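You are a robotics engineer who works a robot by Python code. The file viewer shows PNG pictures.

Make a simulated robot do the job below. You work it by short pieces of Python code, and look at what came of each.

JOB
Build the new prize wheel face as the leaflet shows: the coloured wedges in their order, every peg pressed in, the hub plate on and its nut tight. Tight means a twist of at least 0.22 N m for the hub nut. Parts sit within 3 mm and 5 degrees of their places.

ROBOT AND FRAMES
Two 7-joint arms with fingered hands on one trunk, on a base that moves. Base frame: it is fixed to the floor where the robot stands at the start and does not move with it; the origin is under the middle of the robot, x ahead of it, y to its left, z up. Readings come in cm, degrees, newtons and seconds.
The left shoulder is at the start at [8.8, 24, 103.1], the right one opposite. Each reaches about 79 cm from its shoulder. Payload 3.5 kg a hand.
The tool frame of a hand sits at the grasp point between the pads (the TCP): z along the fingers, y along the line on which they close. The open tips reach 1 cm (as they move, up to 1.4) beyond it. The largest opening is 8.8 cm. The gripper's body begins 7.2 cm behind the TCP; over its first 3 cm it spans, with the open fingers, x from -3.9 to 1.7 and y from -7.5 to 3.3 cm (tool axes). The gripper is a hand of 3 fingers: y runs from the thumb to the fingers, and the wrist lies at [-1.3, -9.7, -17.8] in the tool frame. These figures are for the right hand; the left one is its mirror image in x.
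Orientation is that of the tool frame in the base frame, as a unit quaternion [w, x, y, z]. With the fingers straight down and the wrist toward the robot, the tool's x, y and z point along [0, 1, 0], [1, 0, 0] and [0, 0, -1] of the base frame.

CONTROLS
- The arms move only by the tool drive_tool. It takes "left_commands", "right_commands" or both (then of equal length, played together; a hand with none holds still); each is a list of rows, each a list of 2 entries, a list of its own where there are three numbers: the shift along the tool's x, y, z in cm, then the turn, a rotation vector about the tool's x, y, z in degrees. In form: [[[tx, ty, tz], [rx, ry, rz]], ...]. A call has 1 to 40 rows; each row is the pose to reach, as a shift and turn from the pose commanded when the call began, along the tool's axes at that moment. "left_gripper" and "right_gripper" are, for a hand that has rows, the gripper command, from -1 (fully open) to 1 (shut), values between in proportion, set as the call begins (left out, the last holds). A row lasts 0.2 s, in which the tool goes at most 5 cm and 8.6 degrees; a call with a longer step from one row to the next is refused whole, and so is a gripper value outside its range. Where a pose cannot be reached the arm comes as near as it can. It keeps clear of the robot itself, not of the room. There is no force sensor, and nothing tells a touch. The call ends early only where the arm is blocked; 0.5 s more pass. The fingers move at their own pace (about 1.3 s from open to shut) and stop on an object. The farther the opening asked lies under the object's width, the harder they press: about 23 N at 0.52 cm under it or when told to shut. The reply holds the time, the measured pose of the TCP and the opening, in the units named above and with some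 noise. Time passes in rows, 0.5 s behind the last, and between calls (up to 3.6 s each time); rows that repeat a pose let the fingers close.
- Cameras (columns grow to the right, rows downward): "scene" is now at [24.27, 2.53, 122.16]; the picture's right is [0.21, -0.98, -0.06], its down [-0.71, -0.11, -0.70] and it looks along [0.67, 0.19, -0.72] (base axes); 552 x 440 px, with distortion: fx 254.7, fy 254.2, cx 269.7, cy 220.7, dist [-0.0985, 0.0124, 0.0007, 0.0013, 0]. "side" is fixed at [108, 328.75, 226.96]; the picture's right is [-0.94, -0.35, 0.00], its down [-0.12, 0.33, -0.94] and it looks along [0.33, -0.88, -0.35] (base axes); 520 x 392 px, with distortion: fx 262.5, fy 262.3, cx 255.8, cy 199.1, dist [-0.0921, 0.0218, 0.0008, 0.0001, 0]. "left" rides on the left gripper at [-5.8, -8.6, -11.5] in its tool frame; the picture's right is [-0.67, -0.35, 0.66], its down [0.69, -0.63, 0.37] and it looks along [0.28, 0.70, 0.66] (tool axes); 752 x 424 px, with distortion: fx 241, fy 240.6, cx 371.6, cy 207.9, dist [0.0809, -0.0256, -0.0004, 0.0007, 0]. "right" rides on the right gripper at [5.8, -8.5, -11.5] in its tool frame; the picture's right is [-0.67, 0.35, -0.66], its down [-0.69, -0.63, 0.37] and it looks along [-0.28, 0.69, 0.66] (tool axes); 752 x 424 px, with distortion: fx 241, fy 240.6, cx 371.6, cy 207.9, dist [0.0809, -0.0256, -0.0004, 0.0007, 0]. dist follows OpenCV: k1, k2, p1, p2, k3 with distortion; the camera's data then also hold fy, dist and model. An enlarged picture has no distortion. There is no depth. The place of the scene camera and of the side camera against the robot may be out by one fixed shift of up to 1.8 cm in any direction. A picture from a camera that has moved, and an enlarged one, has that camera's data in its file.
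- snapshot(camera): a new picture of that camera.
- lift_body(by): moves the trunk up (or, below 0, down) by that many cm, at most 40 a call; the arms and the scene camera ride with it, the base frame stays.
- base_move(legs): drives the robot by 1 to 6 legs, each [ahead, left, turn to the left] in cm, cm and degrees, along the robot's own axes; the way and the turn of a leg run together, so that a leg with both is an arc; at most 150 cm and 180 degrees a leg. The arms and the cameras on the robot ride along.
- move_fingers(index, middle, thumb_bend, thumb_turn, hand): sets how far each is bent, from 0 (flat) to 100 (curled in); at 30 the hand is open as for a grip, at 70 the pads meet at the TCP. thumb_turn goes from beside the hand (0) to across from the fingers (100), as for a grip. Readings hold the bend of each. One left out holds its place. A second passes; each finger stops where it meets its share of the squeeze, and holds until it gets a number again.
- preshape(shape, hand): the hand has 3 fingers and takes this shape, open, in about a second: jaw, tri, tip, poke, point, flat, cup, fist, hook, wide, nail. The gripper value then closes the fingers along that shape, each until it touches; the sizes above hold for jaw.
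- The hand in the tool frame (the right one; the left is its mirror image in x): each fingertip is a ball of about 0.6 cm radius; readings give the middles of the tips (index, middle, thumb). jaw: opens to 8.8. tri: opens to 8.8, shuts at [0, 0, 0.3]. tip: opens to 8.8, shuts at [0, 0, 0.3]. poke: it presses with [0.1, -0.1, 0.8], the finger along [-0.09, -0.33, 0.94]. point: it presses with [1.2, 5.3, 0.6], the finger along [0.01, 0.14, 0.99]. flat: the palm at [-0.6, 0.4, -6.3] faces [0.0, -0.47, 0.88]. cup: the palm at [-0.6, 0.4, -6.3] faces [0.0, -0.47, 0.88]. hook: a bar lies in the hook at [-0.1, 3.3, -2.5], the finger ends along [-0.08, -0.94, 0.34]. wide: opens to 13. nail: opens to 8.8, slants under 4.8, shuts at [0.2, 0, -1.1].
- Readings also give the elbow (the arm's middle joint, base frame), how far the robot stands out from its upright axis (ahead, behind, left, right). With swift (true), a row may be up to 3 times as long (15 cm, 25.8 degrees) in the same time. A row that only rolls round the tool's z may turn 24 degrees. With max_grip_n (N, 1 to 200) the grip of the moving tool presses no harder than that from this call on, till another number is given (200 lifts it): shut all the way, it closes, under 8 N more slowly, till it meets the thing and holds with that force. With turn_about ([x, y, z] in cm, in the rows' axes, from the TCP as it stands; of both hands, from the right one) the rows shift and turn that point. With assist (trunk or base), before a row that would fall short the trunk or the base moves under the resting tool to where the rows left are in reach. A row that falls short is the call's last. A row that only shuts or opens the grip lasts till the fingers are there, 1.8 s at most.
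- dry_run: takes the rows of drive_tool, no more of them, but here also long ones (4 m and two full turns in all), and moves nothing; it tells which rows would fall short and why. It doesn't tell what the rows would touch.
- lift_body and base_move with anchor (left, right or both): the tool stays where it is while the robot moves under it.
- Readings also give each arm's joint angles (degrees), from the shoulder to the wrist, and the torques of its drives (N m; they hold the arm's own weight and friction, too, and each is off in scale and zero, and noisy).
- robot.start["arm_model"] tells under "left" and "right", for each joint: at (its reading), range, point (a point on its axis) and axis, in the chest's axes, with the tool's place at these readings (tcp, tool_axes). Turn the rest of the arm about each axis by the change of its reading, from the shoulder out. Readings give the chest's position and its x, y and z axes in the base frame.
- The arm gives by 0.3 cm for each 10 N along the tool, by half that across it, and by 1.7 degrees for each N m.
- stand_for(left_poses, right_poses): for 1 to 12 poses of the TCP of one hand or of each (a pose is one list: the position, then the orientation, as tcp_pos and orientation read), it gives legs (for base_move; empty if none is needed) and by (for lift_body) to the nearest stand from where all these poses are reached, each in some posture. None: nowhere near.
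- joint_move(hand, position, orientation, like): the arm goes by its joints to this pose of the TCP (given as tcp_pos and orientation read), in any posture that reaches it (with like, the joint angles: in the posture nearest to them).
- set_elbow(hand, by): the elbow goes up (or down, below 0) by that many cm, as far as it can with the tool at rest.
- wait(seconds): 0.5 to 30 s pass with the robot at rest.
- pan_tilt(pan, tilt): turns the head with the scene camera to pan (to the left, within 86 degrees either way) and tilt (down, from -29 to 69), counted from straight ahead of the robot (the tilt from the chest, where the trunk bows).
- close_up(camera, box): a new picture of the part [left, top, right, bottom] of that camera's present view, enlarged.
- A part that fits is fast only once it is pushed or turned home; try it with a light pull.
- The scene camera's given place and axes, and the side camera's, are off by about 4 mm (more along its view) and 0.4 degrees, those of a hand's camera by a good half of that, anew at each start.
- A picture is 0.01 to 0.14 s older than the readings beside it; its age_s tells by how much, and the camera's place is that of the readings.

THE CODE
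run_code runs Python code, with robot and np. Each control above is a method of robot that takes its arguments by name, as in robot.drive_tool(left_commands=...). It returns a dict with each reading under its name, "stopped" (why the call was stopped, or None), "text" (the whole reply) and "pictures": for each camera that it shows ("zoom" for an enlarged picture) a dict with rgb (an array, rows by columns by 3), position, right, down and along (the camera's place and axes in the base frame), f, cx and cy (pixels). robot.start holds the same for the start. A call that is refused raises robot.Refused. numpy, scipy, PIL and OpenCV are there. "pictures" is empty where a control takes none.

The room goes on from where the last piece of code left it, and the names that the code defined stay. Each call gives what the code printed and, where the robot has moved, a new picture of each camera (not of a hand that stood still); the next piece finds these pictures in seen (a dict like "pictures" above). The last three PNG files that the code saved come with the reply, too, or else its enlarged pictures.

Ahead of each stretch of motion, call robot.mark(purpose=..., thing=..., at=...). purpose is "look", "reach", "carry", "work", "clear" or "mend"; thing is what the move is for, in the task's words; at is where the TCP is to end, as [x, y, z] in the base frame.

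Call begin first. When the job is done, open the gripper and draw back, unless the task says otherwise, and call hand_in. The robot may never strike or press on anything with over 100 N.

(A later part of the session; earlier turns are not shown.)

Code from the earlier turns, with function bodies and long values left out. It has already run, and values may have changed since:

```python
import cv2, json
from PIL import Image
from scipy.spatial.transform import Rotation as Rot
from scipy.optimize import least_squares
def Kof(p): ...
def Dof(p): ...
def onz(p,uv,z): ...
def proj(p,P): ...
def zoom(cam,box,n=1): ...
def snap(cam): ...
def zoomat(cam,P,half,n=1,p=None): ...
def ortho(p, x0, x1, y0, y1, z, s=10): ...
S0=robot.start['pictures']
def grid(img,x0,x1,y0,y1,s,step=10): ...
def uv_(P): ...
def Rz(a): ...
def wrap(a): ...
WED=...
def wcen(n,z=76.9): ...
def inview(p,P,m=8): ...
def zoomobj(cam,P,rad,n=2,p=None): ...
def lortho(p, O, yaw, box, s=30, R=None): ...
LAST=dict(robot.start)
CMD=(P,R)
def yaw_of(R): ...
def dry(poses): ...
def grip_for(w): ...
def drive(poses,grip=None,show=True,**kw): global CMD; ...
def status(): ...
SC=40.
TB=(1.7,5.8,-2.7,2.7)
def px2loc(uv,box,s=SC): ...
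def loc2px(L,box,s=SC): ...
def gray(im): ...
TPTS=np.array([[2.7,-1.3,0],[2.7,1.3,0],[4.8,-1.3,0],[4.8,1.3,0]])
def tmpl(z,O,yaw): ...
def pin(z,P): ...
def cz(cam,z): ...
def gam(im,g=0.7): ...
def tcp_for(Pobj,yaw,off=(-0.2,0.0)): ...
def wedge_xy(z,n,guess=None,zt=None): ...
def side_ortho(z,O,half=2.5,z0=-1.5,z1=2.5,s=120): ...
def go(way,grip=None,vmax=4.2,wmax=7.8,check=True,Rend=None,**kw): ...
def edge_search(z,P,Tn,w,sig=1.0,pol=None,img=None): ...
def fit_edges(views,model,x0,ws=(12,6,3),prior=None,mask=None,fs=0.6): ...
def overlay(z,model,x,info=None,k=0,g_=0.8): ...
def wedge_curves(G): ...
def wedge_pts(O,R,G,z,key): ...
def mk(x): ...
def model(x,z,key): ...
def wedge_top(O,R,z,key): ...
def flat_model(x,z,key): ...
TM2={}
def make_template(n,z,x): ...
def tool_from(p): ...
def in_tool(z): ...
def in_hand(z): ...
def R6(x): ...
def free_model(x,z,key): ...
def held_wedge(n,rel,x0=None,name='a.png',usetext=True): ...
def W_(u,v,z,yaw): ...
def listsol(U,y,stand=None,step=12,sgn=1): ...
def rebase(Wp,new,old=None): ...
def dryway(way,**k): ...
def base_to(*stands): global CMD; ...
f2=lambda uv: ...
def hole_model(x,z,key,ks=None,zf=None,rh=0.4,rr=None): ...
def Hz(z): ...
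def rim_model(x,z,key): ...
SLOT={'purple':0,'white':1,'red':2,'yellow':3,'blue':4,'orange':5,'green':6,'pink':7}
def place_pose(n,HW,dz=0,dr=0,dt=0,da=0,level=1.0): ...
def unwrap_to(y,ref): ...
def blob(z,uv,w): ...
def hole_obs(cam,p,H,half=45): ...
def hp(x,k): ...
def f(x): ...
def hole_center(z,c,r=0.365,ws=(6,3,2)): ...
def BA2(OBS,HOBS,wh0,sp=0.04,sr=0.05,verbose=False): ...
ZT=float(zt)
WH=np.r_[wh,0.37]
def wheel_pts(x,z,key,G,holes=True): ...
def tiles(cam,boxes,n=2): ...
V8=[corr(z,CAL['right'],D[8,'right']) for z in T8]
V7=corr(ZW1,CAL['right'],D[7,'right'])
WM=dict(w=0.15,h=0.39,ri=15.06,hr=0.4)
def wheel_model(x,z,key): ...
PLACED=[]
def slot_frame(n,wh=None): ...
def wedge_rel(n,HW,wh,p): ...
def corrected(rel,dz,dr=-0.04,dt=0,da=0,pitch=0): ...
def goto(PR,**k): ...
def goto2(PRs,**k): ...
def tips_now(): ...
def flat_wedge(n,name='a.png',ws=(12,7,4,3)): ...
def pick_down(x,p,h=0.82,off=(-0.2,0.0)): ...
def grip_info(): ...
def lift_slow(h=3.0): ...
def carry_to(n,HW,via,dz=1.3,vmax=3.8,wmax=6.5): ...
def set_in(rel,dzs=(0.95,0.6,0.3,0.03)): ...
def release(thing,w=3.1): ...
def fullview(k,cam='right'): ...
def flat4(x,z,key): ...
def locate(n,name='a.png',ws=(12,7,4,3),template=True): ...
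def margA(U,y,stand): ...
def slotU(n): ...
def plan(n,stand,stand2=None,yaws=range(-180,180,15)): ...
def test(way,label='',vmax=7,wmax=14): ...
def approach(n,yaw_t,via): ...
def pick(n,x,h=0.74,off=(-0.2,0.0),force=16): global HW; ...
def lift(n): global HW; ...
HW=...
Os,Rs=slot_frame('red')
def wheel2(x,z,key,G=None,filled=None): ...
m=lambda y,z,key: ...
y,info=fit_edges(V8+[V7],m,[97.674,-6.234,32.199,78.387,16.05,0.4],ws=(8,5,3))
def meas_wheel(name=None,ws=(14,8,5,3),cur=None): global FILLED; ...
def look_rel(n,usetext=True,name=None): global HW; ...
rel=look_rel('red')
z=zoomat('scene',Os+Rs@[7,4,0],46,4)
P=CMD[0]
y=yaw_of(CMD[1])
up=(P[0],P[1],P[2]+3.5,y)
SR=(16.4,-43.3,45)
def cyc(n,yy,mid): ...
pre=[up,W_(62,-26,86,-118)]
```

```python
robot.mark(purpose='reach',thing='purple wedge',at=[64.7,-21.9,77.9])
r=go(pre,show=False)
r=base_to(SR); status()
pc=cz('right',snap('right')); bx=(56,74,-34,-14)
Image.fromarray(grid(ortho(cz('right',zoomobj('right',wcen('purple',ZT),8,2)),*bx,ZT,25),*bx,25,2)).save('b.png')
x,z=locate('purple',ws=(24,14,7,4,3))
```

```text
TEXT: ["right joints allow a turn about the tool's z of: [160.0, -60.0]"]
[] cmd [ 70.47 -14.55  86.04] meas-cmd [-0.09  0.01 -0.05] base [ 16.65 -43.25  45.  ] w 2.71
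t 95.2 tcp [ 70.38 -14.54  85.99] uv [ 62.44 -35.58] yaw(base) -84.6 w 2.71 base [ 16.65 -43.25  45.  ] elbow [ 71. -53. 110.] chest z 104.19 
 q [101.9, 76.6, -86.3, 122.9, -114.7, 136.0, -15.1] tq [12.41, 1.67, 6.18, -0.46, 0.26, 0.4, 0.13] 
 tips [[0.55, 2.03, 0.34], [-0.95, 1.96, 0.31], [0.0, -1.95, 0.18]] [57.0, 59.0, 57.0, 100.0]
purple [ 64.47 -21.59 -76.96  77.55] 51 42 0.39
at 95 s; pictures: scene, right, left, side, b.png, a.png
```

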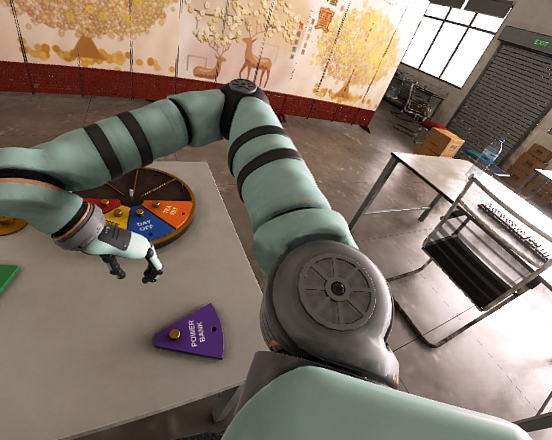

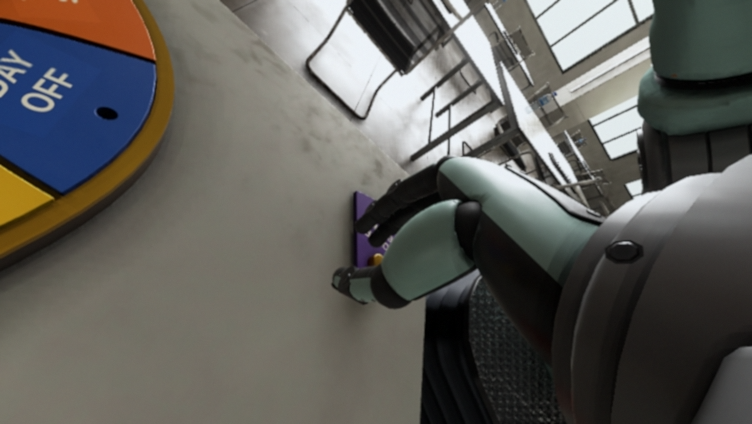

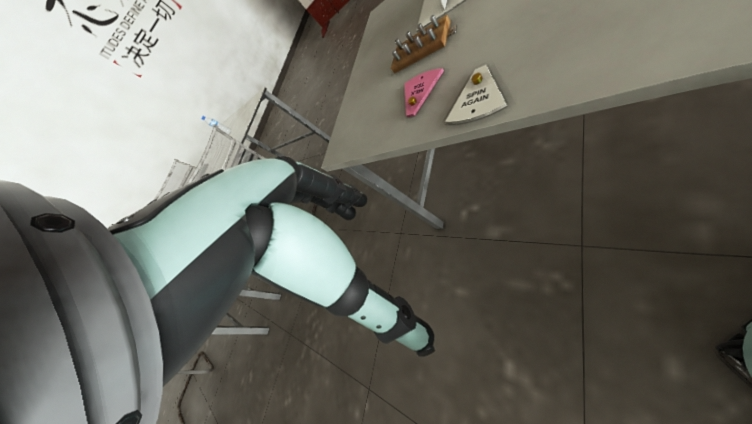

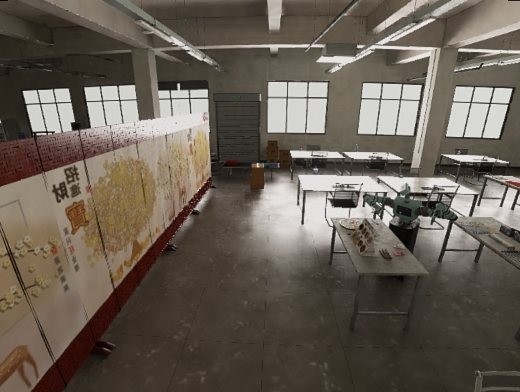

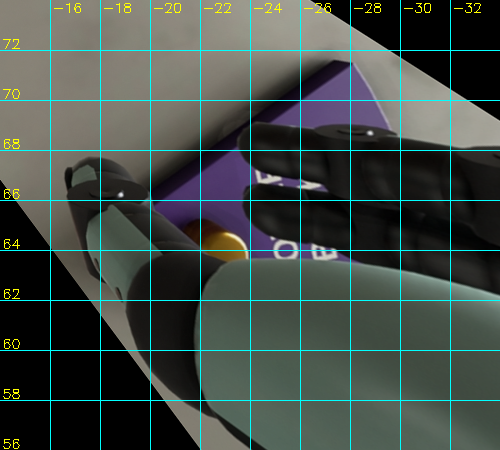

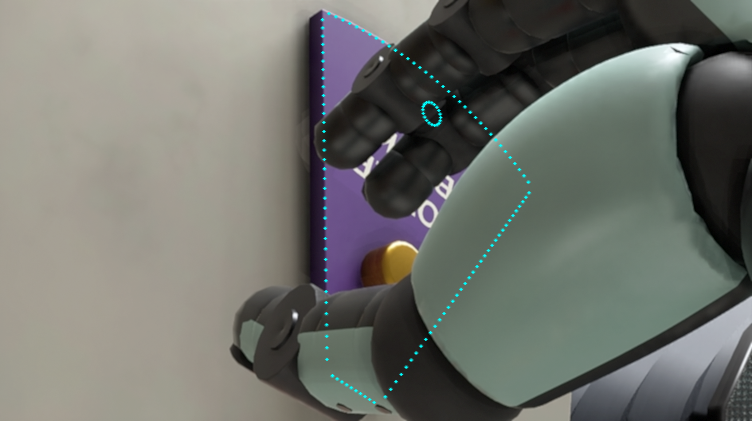

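```python
zs=cz('scene',zoomobj('scene',wcen('purple',ZT),7.5,4))
xs,info=fit_edges([zs],flat_model,[64.4,-22.0,-77.5],ws=(16,10,6,4,3)); print(xs,info['n'],info['inl'],info['rms'])
xs4,info=fit_edges([zs],flat4,[*xs,ZT],ws=(3,3)); print(xs4,info['n'],info['inl'],info['rms'])
TM2['purple']=tmpl(zs,np.array([xs4[0],xs4[1],xs4[3]]),xs4[2])
Image.fromarray(overlay(zs,flat4,xs4)).save('b.png')
HANDPOLY=np.array([(343,243),(350,224),(363,206),(383,184),(398,174),(433,159),(445,151),(470,151),(510,168),(600,211),(640,186),(752,146),(752,424),(562,424),(551,377),(517,338),(473,274),(432,294),(405,305),(384,304),(368,297),(343,294),(333,276),(336,255)],np.float32)
OPENPOLY=np.array([(352,225),(363,203),(383,182),(398,174),(433,159),(445,151),(470,151),(510,168),(600,211),(640,186),(752,146),(752,424),(562,424),(551,377),(517,338),(473,274),(432,298),(405,315),(384,314),(362,312),(338,302),(327,286),(333,270),(375,262),(368,243),(355,237)],np.float32)
PF={k:v for k,v in S0['right'].items() if k!='rgb'}
def to_full(z,uv):
    n=(np.array(uv,float)-[z['cx'],z['cy']])/z['f']
    u,_=cv2.projectPoints(np.c_[n,np.ones(len(n))],np.zeros(3),np.zeros(3),Kof(PF),Dof(PF)); return u.reshape(-1,2)
def handmask(poly):
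    M=np.ones((424,752),np.uint8); cv2.fillPoly(M,[poly.astype(np.int32)],0)
    def f(z,uv):
        u=np.round(to_full(z,uv)).astype(int); return M[u[:,1].clip(0,423),u[:,0].clip(0,751)]>0
    return f
MK_SHUT=handmask(HANDPOLY); MK_OPEN=handmask(OPENPOLY)
WED['purple']=(64.35,-22.1,float(xs[2]))
g=tcp_for(WED['purple'],-102)
r=go([(*g,83.5,-102),(*g,80.8,-102)],grip=grip_for(3.1),vmax=3.5)
def locate(n,name='a.png',ws=(12,7,4,3),template=True,zs=0.05):
    z=cz('right',zoomobj('right',wcen(n,ZT),7.2,3))
    x,info=fit_edges([z],flat4,[*WED[n],ZT],ws=ws,prior=lambda y:[(y[3]-ZT)/zs],mask=MK_OPEN); print(n,x,info['n'],info['inl'],round(info['rms'],2))
    Image.fromarray(overlay(z,flat4,x)).save(name); WED[n]=tuple(x[:3])
    if template: TM2[n]=tmpl(z,np.array([x[0],x[1],x[3]]),x[2])
    return x,z
x,z=locate('purple',ws=(18,10,6,4,3),template=False,zs=0.02)
```

```text
[ 64.52 -21.69 -77.17] 135 72 0.7642597627908176
[ 64.72 -21.68 -77.03  76.58] 138 117 0.3818872669039509
TEXT: ["right joints allow a turn about the tool's z of: [90.0, -30.0]"]
meas-cmd [-0.05 -0.25 -0.03] [-0.22  0.14  0.29]
t 96.7 tcp [ 64.5  -22.39  80.77] uv [ 54.42 -41.23] yaw(base) -101.7 w 3.1 base [ 16.65 -43.24  45.  ] elbow [ 71. -57. 105.] chest z 104.19 
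 q [81.2, 80.0, -75.0, 139.2, -105.0, 116.4, 22.8] tq [8.98, 2.8, 4.66, 0.62, 0.3, 0.24, 0.1] 
 tips [[0.49, 2.22, 0.25], [-0.85, 2.22, 0.31], [0.01, -2.24, 0.18]] [56.0, 56.0, 56.0, 100.0]
purple [ 64.24 -22.15 -76.98  77.08] 100 85 0.36
at 97 s; pictures: scene, right, side, b.png, a.png
```

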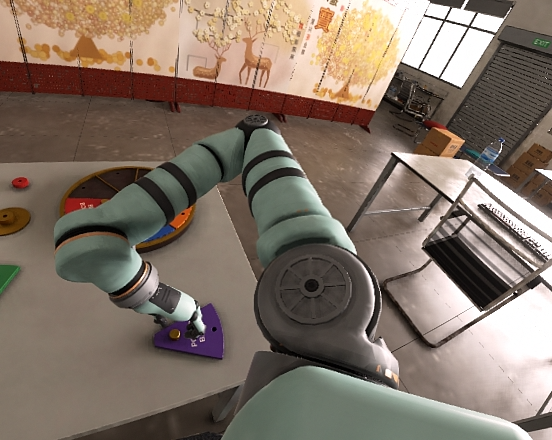

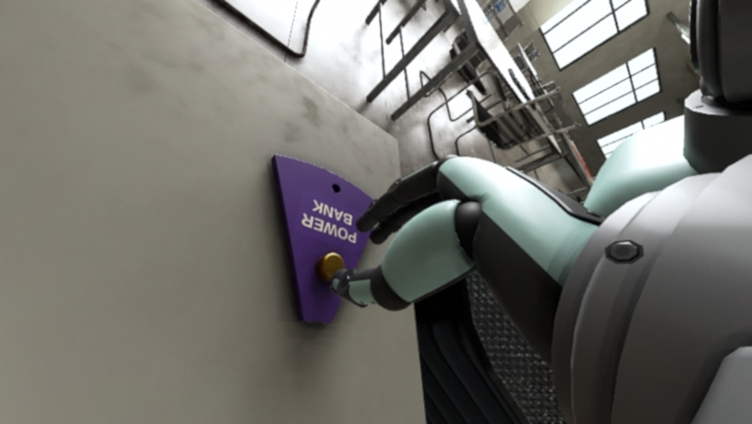

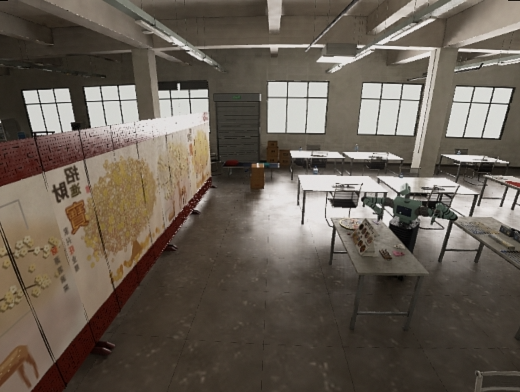

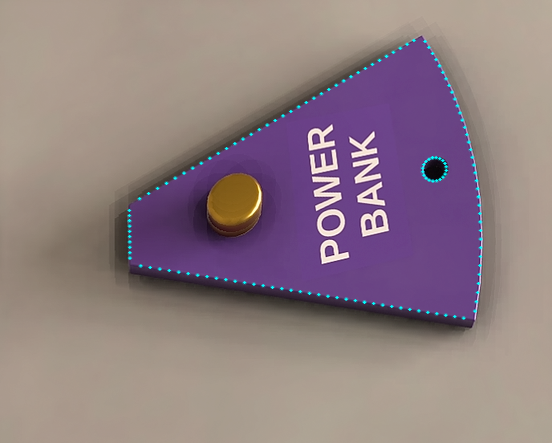

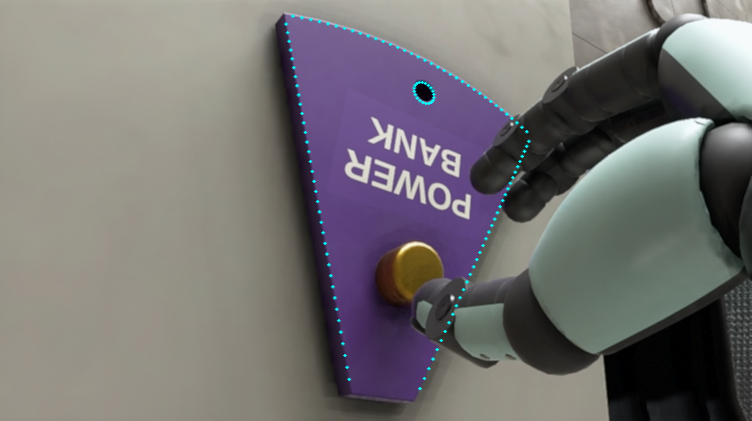

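```python
TM2['purple']=tmpl(z,np.array([x[0],x[1],x[3]]),x[2]) if False else TM2['purple']
def match2(tm,z,O,R,mk,pad=0.8):
    box=(TB[0]-pad,TB[1]+pad,TB[2]-pad,TB[3]+pad)
    raw=lortho(z,O,0,box,SC,R).astype(np.float32).mean(2); H,W=raw.shape
    vv,uu=np.mgrid[0:H,0:W]; L=px2loc(np.c_[uu.ravel(),vv.ravel()],box); uv=pin(z,L@R.T+O)
    m=(mk(z,uv)&(uv[:,0]>2)&(uv[:,0]<749)&(uv[:,1]>2)&(uv[:,1]<418)).reshape(H,W).astype(np.float32)
    im=(raw-cv2.GaussianBlur(raw*m,(0,0),10)/(cv2.GaussianBlur(m,(0,0),10)+1e-3))*m
    res=cv2.matchTemplate(im,tm,cv2.TM_CCORR); _,mx,_,loc=cv2.minMaxLoc(res)
    Wm=np.float32([[1,0,loc[0]],[0,1,loc[1]]])
    try: cc,Wm=cv2.findTransformECC(tm,im,Wm,cv2.MOTION_AFFINE,(3,100,1e-6),(m>0).astype(np.uint8),5)
    except cv2.error: return None,0,None
    q=loc2px(TPTS,TB)@Wm[:,:2].T+Wm[:,2]; uv=pin(z,px2loc(q,box)@R.T+O)
    return uv,cc,mk(z,uv)
def held_wedge(n,rel,x0,name='a.png',usetext=True,mk=None):
    mk=mk or MK_SHUT; x=np.array(x0,float); xp=x.copy()
    p=in_hand(snap('right')); z=in_hand(zoomobj('right',x[:3]+Rz(x[3])@[2.5,0,0],7.2,3,p))
    soft=lambda y:(y-xp)/[0.5,0.5,0.15,10,10,10]; pri=soft
    if usetext:
        for it in range(3):
            uv,cc,vis=match2(TM2[n],z,x[:3],R6(x),mk); wt=np.where(vis,1,0.3)[:,None]
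            x=least_squares(lambda y:np.r_[(wt*(pin(z,TPTS@R6(y).T+y[:3])-uv)).ravel(),0.3*soft(y)],x).x
        print('text',x,round(cc,3),vis); pri=lambda y:np.r_[2*(wt*(pin(z,TPTS@R6(y).T+y[:3])-uv)).ravel(),soft(y)]
    x,info=fit_edges([z],free_model,x,ws=(8,5,3) if usetext else (16,9,5,3),prior=pri,mask=mk); print('held',x,info['n'],info['inl'],round(info['rms'],2))
    Image.fromarray(overlay(z,free_model,x)).save(name); return x
def pick(n,x,h=0.77,off=(-0.2,0.0),force=16):
    Pt,Rt=tool_from(snap('right')); y=yaw_of(CMD[1]); g=tcp_for(x,y,off)
    tgt=CMD[0]+np.array([g[0],g[1],x[3]+h])-Pt
    alt=CMD[0][2]+77.88-LAST['right_tcp_pos'][2]; print('z by sight',tgt[2].round(2),'by readings',round(alt,2)); tgt[2]=0.6*tgt[2]+0.4*alt
    go([(tgt[0],tgt[1],tgt[2]+1.7,y),(*tgt,y)],vmax=1.3,check=False,show=False); grip_info()
    drive([CMD],grip=1,max_grip_n=force,show=False); grip_info()
    if LAST['right_grip_width']>1.45:
        P,R=CMD; drive([(P+[0,0,0.18],R)]*3,grip=1,max_grip_n=force,show=False); grip_info()
    if LAST['right_grip_width']>1.45 or LAST['right_grip_width']<0.6: print('grip doubtful, not lifting'); return False
    return lift(n)
if pick('purple',x): HW=held_wedge('purple',0,HW)
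```

```text
z by sight 77.8 by readings 77.91
TEXT: ["right joints allow a turn about the tool's z of: [100.0, -40.0]"]
z 77.78 cmd 77.84 w 3.1 [[0.49, 2.22, 0.25], [-0.85, 2.22, 0.31], [0.01, -2.24, 0.18]] [56.0, 56.0, 56.0, 100.0]
TEXT: ["right joints allow a turn about the tool's z of: [100.0, -40.0]"]
z 77.82 cmd 77.84 w 1.1 [[0.54, 0.91, 0.37], [-0.96, 0.92, 0.26], [0.0, -1.61, 0.33]] [67.0, 66.0, 63.0, 100.0]
TEXT: ["right joints allow a turn about the tool's z of: [90.0, -30.0]"]
z 80.76 cmd 80.84 w 0.83 [[0.31, 0.69, 0.35], [-0.96, 1.13, 0.25], [-0.09, -1.25, 0.17]] [69.0, 66.0, 64.0, 100.0]
text [ 0.03 -0.59 -0.8  22.45 -3.14  3.37] 0.979 [False  True False  True]
held [ 0.03 -0.55 -0.77 22.02 -3.89  3.9 ] 100 83 0.47
at 100 s; pictures: scene, right, side, a.png
```

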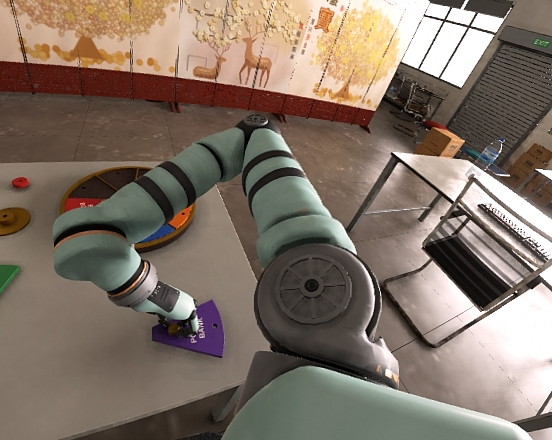

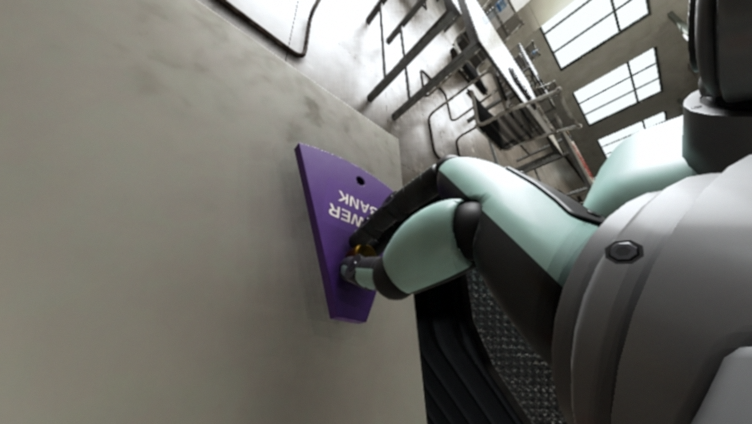

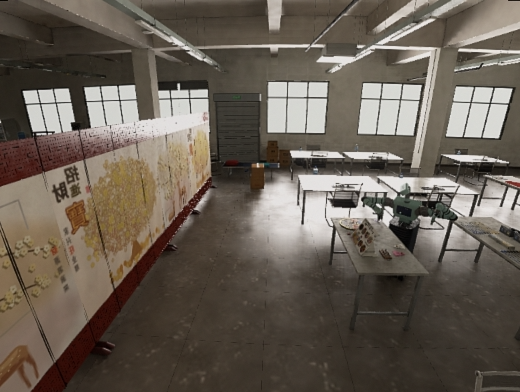

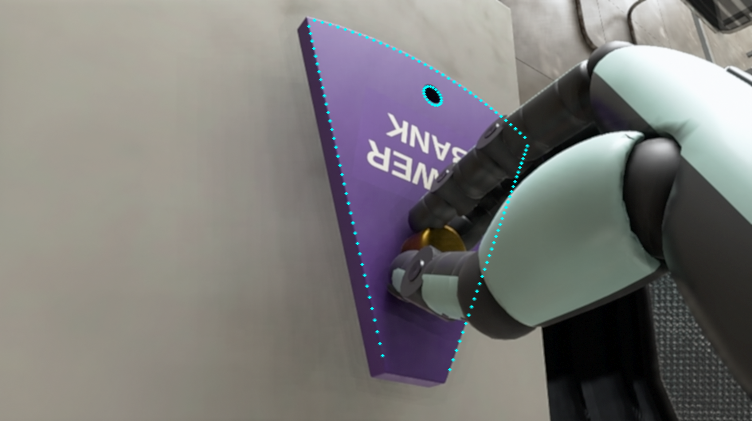

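```python
WH[:2]=[97.75,-6.24]
y=yaw_of(CMD[1])-18; Us,as_=slotU('purple')
r=carry_to('purple',HW,[W_(58,-38,85.5,y+6),W_(76,-33,87,y+58),W_(Us[0]-2,Us[1],86.8,as_-22-4)])
rel=look_rel('purple',name='b.png')
```

```text
TEXT: ["right joints allow a turn about the tool's z of: [80.0, -40.0]"]
meas-cmd [-0.02 -0.16 -0.09] [-0.25  0.03 -0.04]
t 105.3 tcp [103.03  -2.48  81.1 ] uv [ 97.22 -34.2 ] yaw(base) 10.0 w 0.01 base [ 16.65 -43.24  45.  ] elbow [ 71. -57. 110.] chest z 104.19 
 q [99.3, 83.4, -104.0, 83.6, -137.5, 64.1, -102.4] tq [12.66, 2.25, 6.43, -2.33, -0.22, -0.29, 0.15] 
 tips [[0.71, -0.36, 0.11], [-1.06, 0.25, 0.42], [-0.14, 0.33, 0.07]] [72.0, 70.0, 70.0, 100.0]
Traceback (most recent call last):
  File "code83", line 5, in <module>
    rel=look_rel('purple',name='b.png')
  File "code77", line 38, in look_rel
    HW=held_wedge(n,0,HW,'a.png',usetext=usetext); wh,p=meas_wheel(name,cur=n); return wedge_rel(n,HW,wh,p)
  File "code82", line 21, in held_wedge
    uv,cc,vis=match2(TM2[n],z,x[:3],R6(x),mk); wt=np.where(vis,1,0.3)[:,None]
                                                  ~~~~~~~~~~~~~~~~~~~^^^^^^^^
IndexError: too many indices for array: array is 0-dimensional, but 1 were indexed
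at 106 s; pictures: scene, right, side, 1099_zoom.png, 1100_zoom.png, 1101_zoom.png
```

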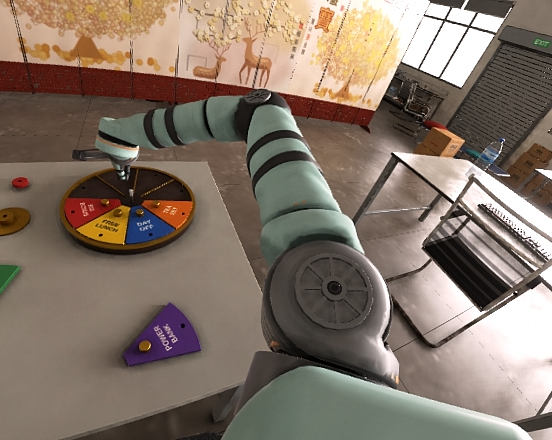

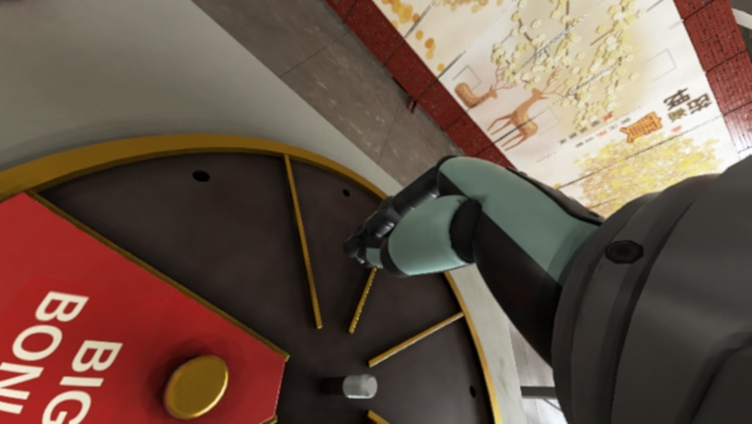

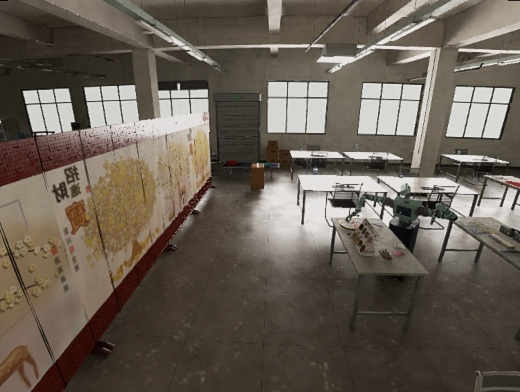

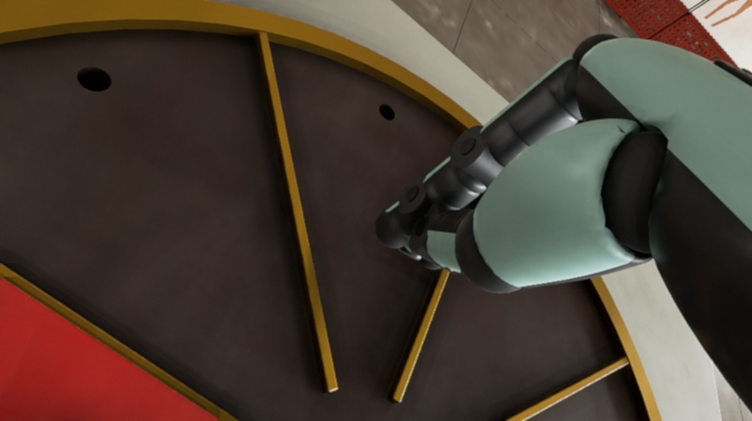

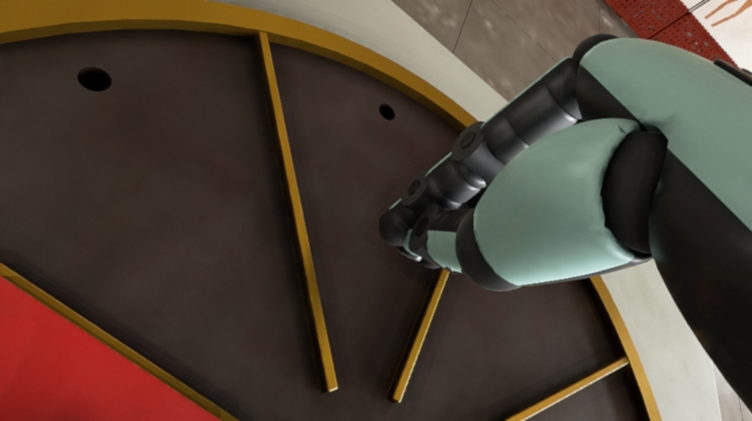

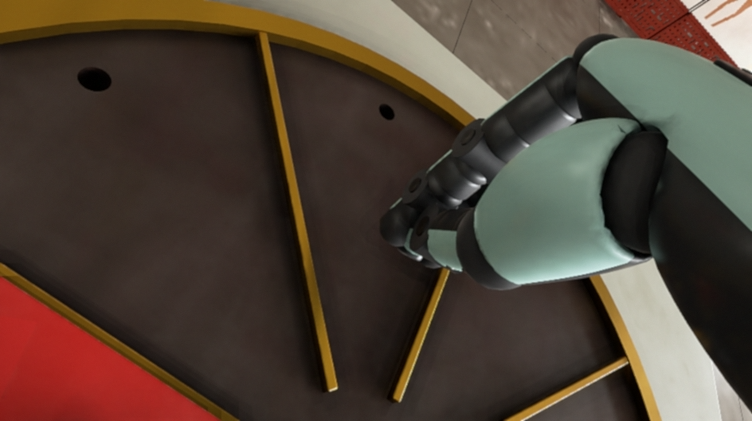

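```python
ps_=cz('scene',snap('scene')); a=onz(ps_,(144,345),77.7); b=onz(ps_,(183,325),76.6); ang=np.degrees(np.arctan2(*(b-a)[[1,0]])); print(a,b,ang)
zs=cz('scene',zoomobj('scene',a+Rz(ang)@[3,0,-1],7.5,4))
xs4,info=fit_edges([zs],flat4,[a[0],a[1],ang,76.58],ws=(20,12,6,4,3),prior=lambda y:[(y[3]-76.58)/0.01]); print(xs4,info['n'],info['inl'],info['rms'])
Image.fromarray(overlay(zs,flat4,xs4)).save('b.png')
WED['purple']=(xs4[0]-0.48,xs4[1]-0.47,xs4[2]); print(uv_(WED['purple'][:2]),WED['purple'][2]-18)
wh,p=meas_wheel()
P=CMD[0]; y=yaw_of(CMD[1]); up=(P[0],P[1],P[2]+4,y)
for yy in (-85,-95,-105):
    test([up,W_(76,-30,86,-55)]+cyc('purple',yy,(76,-30)),'purple %d'%yy)
```

```text
[ 62.56 -16.93  77.7 ] [ 66.91 -22.86  76.6 ] -53.69095535755253
[ 62.51 -17.13 -53.15  76.58] 107 97 0.5225225228689513
[ 53.56 -35.91] -71.14801916462221
wheel [97.667, -6.39, 32.297, 78.407] 234 215 0.41
purple -85 18 every row is in reach 
purple -95 18 every row is in reach 
purple -105 18 every row is in reach
at 112 s; pictures: scene, side, b.png
```

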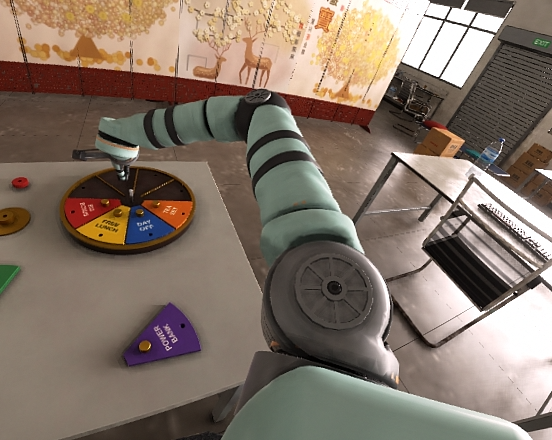

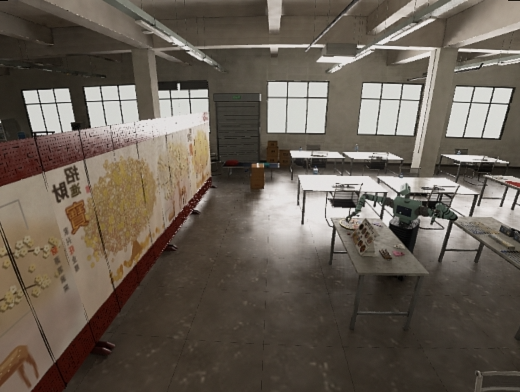

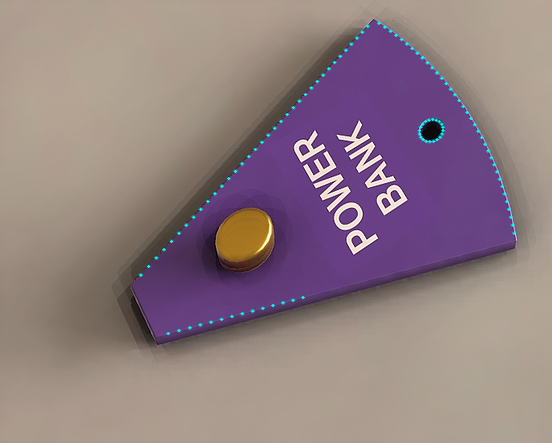

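```python
test([up,W_(76,-30,86,-45)]+cyc('purple',-80,(76,-30)),'purple -80')
g=tcp_for(WED['purple'],-62,(-0.1,0)); robot.mark(purpose='mend',thing='purple wedge',at=[float(g[0]),float(g[1]),77.9])
r=go([up,W_(76,-30,86.5,-45),(*g,84,-62),(*g,80.8,-62)],grip=grip_for(3.1))
x,z=locate('purple',ws=(18,10,6,4,3),template=False,zs=0.02)
```

```text
purple -80 18 every row is in reach 
TEXT: ["right joints allow a turn about the tool's z of: [140.0, -20.0]"]
meas-cmd [-0.16 -0.17 -0.07] [-0.19 -0.17  0.24]
t 117.9 tcp [ 61.96 -17.72  80.73] uv [ 53.45 -36.  ] yaw(base) -61.8 w 2.83 base [ 16.65 -43.24  45.  ] elbow [ 71. -45. 105.] chest z 104.4 
 q [93.2, 59.8, -84.4, 137.3, -124.2, 133.4, -4.8] tq [11.5, 2.08, 5.52, 1.12, 0.33, 0.27, 0.11] 
 tips [[0.65, 2.23, 0.42], [-1.03, 2.22, 0.41], [-0.06, -2.23, 0.26]] [55.0, 55.0, 58.0, 100.0]
purple [ 62.34 -17.58 -52.93  77.02] 98 84 0.47
at 118 s; pictures: scene, right, side, a.png
```

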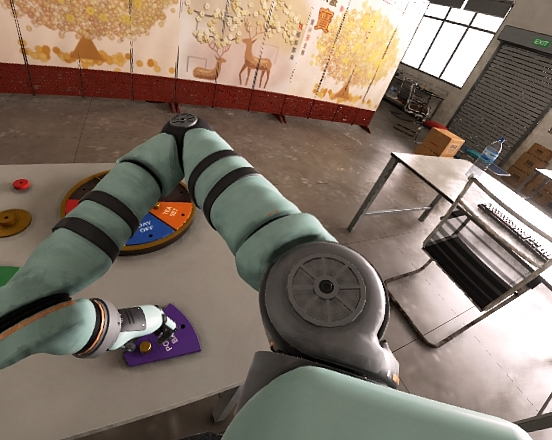

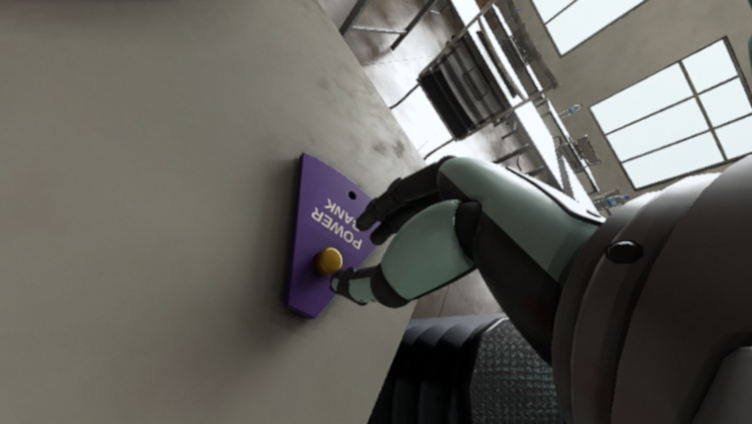

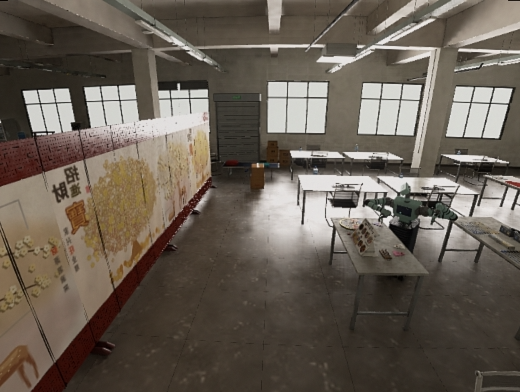

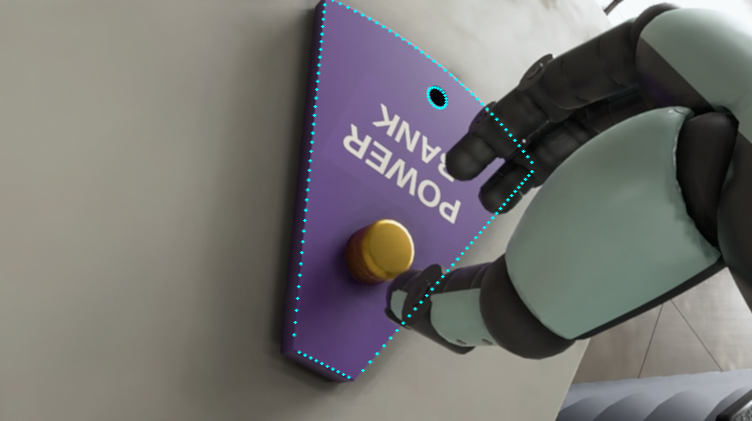

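```python
def knob_centre():
    t=np.array(LAST['right_fingertips'])[:,:2]; A=2*(t[1:]-t[0]); b=(t[1:]**2).sum(1)-(t[0]**2).sum(); c=np.linalg.solve(A,b)
    print('   grip centre',c,'r %.2f'%np.linalg.norm(t[0]-c),'angles',np.degrees(np.arctan2(*(t-c).T[::-1])).round()); return c
def pick(n,x,h=0.77,off=(-0.1,0.0),force=14,ask=0.9):
    Pt,Rt=tool_from(snap('right')); y=yaw_of(CMD[1]); g=tcp_for(x,y,off)
    tgt=CMD[0]+np.array([g[0],g[1],x[3]+h])-Pt
    alt=CMD[0][2]+77.11+h-LAST['right_tcp_pos'][2]; print('z by sight',tgt[2].round(2),'by readings',round(alt,2)); tgt[2]=0.6*tgt[2]+0.4*alt
    go([(tgt[0],tgt[1],tgt[2]+1.7,y),(*tgt,y)],vmax=1.3,check=False,show=False); grip_info()
    drive([CMD],grip=grip_for(ask),max_grip_n=force,show=False); grip_info(); knob_centre()
    if LAST['right_grip_width']>1.5:
        P,R=CMD; drive([(P+[0,0,0.18],R)]*3,show=False); grip_info(); knob_centre()
    if LAST['right_grip_width']>1.5 or LAST['right_grip_width']<0.6: print('grip doubtful, not lifting'); return False
    ok=lift(n); knob_centre(); return ok
if pick('purple',x,h=0.82): HW=held_wedge('purple',0,HW)
```

```text
z by sight 77.9 by readings 78.0
TEXT: ["right joints allow a turn about the tool's z of: [150.0, -30.0]"]
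z 77.81 cmd 77.94 w 2.83 [[0.65, 2.23, 0.42], [-1.03, 2.22, 0.41], [-0.06, -2.23, 0.26]] [55.0, 55.0, 58.0, 100.0]
TEXT: ["right joints allow a turn about the tool's z of: [150.0, -30.0]"]
z 77.82 cmd 77.94 w 1.32 [[0.54, 0.95, 0.3], [-0.98, 1.27, 0.26], [0.13, -1.17, 0.15]] [67.0, 65.0, 64.0, 100.0]
   grip centre [-0.45  0.04] r 1.34 angles [ 43. 114. -65.]
TEXT: ["right joints allow a turn about the tool's z of: [150.0, -20.0]"]
z 80.94 cmd 80.94 w 1.29 [[0.57, 0.97, 0.25], [-0.87, 1.14, 0.33], [0.05, -1.06, 0.2]] [68.0, 65.0, 64.0, 100.0]
   grip centre [-0.26  0.1 ] r 1.20 angles [ 46. 120. -75.]
text [ 0.21 -0.33 -0.75 10.96 -1.76  2.19] 0.981 [False  True False  True]
held [ 0.21 -0.32 -0.74 10.75 -2.07  2.51] 99 91 0.49
at 121 s; pictures: scene, right, side, a.png
```

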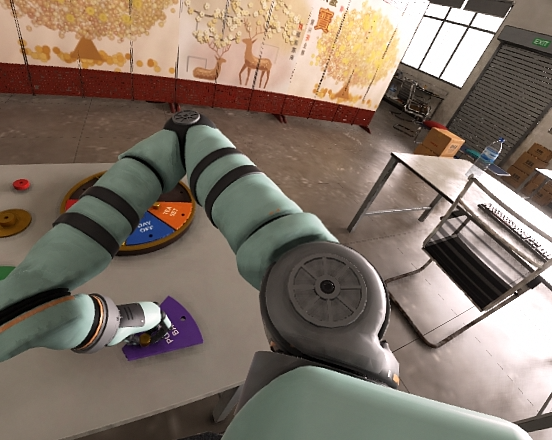

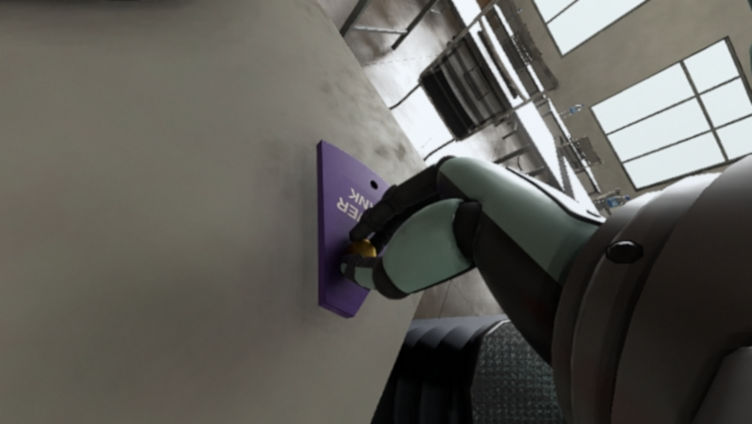

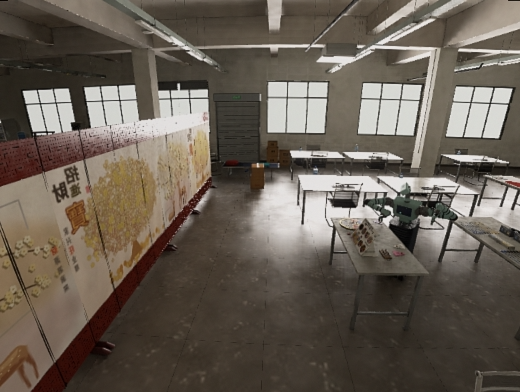

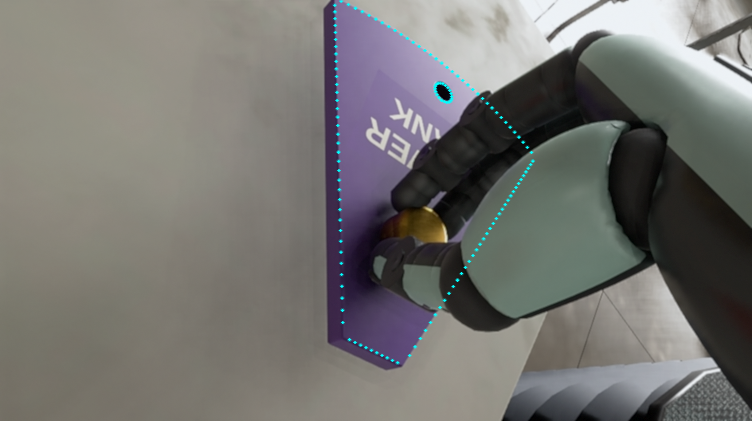

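```python
def look_rel(n,usetext=True,name=None):
    global HW
    if LAST['right_grip_width']<0.35: raise RuntimeError('nothing in the hand')
    HW=held_wedge(n,0,HW,'a.png',usetext=usetext); wh,p=meas_wheel(name,cur=n); return wedge_rel(n,HW,wh,p)
y=yaw_of(CMD[1])-18; Us,as_=slotU('purple')
r=carry_to('purple',HW,[W_(58,-35,83.5,y+8),W_(76,-33,86,y+48),W_(Us[0]-2,Us[1],86.3,as_-11-4)],vmax=3.3,wmax=5.5); knob_centre()
rel=look_rel('purple',name='b.png')
```

```text
TEXT: ["right joints allow a turn about the tool's z of: [80.0, -30.0]"]
meas-cmd [ 0.09 -0.16  0.04] [-0.44  0.22 -0.01]
t 125.6 tcp [102.98  -2.77  81.17] uv [ 97.08 -34.46] yaw(base) 21.4 w 1.22 base [ 16.65 -43.24  45.  ] elbow [ 70. -58. 110.] chest z 104.46 
 q [99.3, 85.2, -105.2, 83.2, -130.6, 55.0, -113.4] tq [13.08, 2.66, 6.98, -2.3, -0.28, -0.44, 0.15] 
 tips [[0.49, 0.98, 0.28], [-0.98, 1.16, 0.26], [0.08, -1.0, 0.21]] [68.0, 65.0, 65.0, 100.0]
   grip centre [-0.36  0.12] r 1.21 angles [ 45. 121. -69.]
text [ 0.1  -0.44 -0.68  6.23 -2.52  5.51] 0.97 [False  True False  True]
held [ 0.1  -0.4  -0.65  5.73 -3.01  5.98] 90 77 0.3
wheel [97.837, -6.143, 32.205, 78.348] 97 88 0.42
wedge in pocket: dr,dt,dz [-0.139, -0.213, 1.48] roll,pitch,yaw [-0.64, 3.82, -5.03]
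at 126 s; pictures: scene, right, side, a.png, b.png
```

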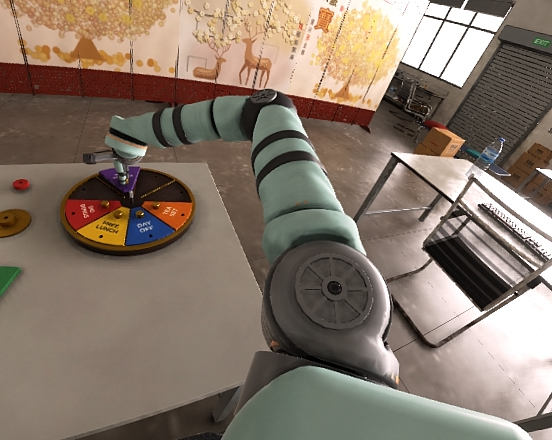

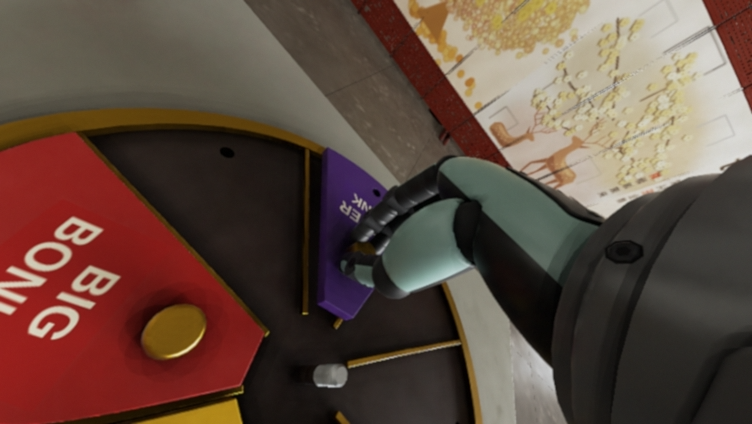

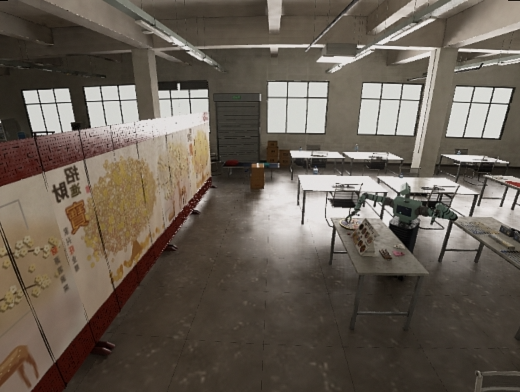

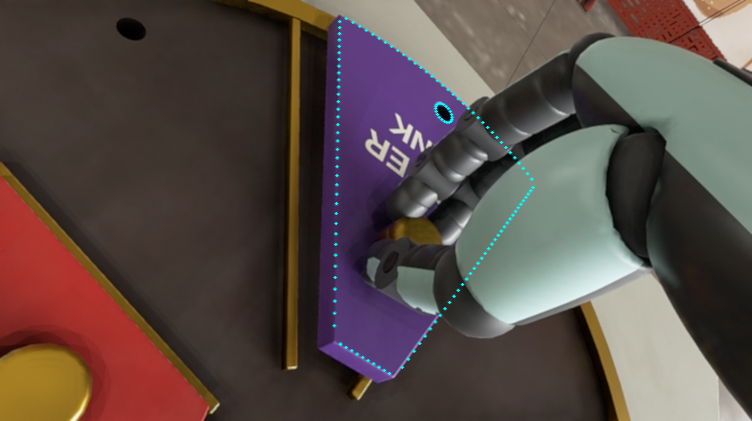

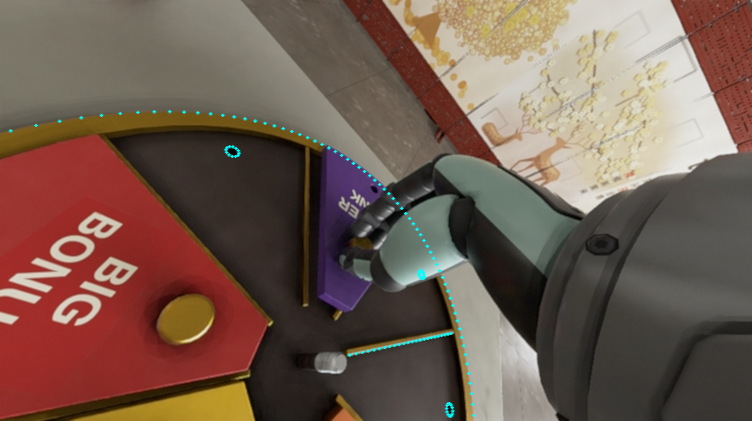

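```python
def wheel2(x,z,key,G=None,filled=None):
    G=G or WM; filled=FILLED if filled is None else filled
    c=np.array([x[0],x[1],x[3]]); P=[];Tn=[]; cam=np.array(z['position'])-c
    a=np.radians(np.arange(0,360,2.5)); N=np.c_[np.cos(a),np.sin(a),0*a]; Tt=np.c_[-N[:,1],N[:,0],0*a]
    if key is None: key=([np.sign((Rz(x[2]+22.5+45*k).T@cam)[1]) for k in range(8)],(N@cam)-G['ro'])
    for k in range(8):
        sg=-key[0][k]; behind=(k+1)%8 if sg>0 else k; front=k if sg>0 else (k+1)%8
        if front in filled or (behind in filled and not (HOVER and behind==filled[-1])): continue
        R=Rz(x[2]+22.5+45*k); s=np.linspace(3.0,14.5,24)
        P.append(c+np.c_[s,0*s+sg*G['w'],0*s+G['h']]@R.T); Tn.append(np.tile(R[:,0],(24,1)))
    far=key[1]<-0.5; near=key[1]>3
    P.append(c+N[far]*G['ro']+[0,0,G['hr']]); Tn.append(Tt[far])
    P.append(c+N[near]*G['ro']); Tn.append(Tt[near])
    b=np.linspace(0,2*np.pi,12,endpoint=False)
    for k in (0,1,2,3,5,6,7):
        if k in filled: continue
        P.append(c+Rz(x[2]+45*k)@[13.495,0,0]+0.38*np.c_[np.cos(b),np.sin(b),0*b]); Tn.append(np.c_[-np.sin(b),np.cos(b),0*b])
    d=np.hypot(*cam[:2]); an=np.arctan2(cam[1],cam[0]); hs=np.linspace(2.1,3.4,10)
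    for sg in (1,-1):
        t=an+sg*np.arccos(0.39/d); P.append(c+np.c_[0*hs+0.39*np.cos(t),0*hs+0.39*np.sin(t),hs]); Tn.append(np.tile([0,0,1.],(10,1)))
    return np.vstack(P),np.vstack(Tn),key
HOVER=True
def meas_wheel(name=None,ws=(14,8,5,3),cur=None,mk=None):
    global FILLED
    FILLED=[SLOT[n] for n in PLACED+([cur] if cur else [])]
    p=snap('right'); pc=cz('right',p); P=wheel2(WH,pc,None)[0]
    uv=np.array([proj(pc,q) for q in P[::2] if inview(pc,q)]); uv=uv[uv[:,0]<520]
    V=[]
    for u0 in (0,150,300):
        for v0 in (0,100,200,300):
            if ((uv[:,0]>u0+20)&(uv[:,0]<u0+180)&(uv[:,1]>v0+10)&(uv[:,1]<v0+114)).sum()>=3: V.append(cz('right',zoom('right',(u0,v0,u0+220,v0+124),2)))
    y,info=fit_edges(V,wheel2,WH[:4],ws=ws,prior=lambda y:(y-WH[:4])/[0.1,0.1,0.02,0.05],mask=mk or MK_SHUT)
    print('wheel',y.round(3).tolist(),info['n'],info['inl'],round(info['rms'],2))
    if name: Image.fromarray(overlay(cz('right',zoom('right',(0,0,752,424))),wheel2,y)).save(name)
    return y,p
rel=look_rel('purple')
a=corrected(rel,1.2); b=corrected(rel,0.8); print(dry([a,b,corrected(rel,0)]))
r=drive([((CMD[0]+a[0])/2,Rot.from_matrix([CMD[1],a[1]]).mean().as_matrix()),a,b],show=False); knob_centre()
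rel=look_rel('purple',name='b.png')
```

```text
text [ 0.06 -0.42 -0.62  6.19 -2.5   5.72] 0.971 [False  True False  True]
held [ 0.08 -0.37 -0.6   5.53 -3.24  6.13] 88 80 0.47
wheel [97.843, -6.149, 32.206, 78.351] 189 177 0.46
wedge in pocket: dr,dt,dz [-0.161, -0.173, 1.521] roll,pitch,yaw [-0.85, 3.99, -5.23]
every row is in reach
TEXT: ["right joints allow a turn about the tool's z of: [100.0, -20.0]"]
   grip centre [-0.39  0.1 ] r 1.21 angles [ 41. 119. -68.]
text [ 0.05 -0.47 -0.61  8.55 -2.97  5.8 ] 0.97 [False  True False  True]
held [ 0.08 -0.4  -0.59  7.83 -3.9   6.14] 95 85 0.49
wheel [97.704, -6.272, 32.231, 78.368] 155 128 0.56
wedge in pocket: dr,dt,dz [-0.033, 0.044, 0.663] roll,pitch,yaw [-0.32, -0.19, 2.37]
at 127 s; pictures: scene, right, side, a.png, b.png
```

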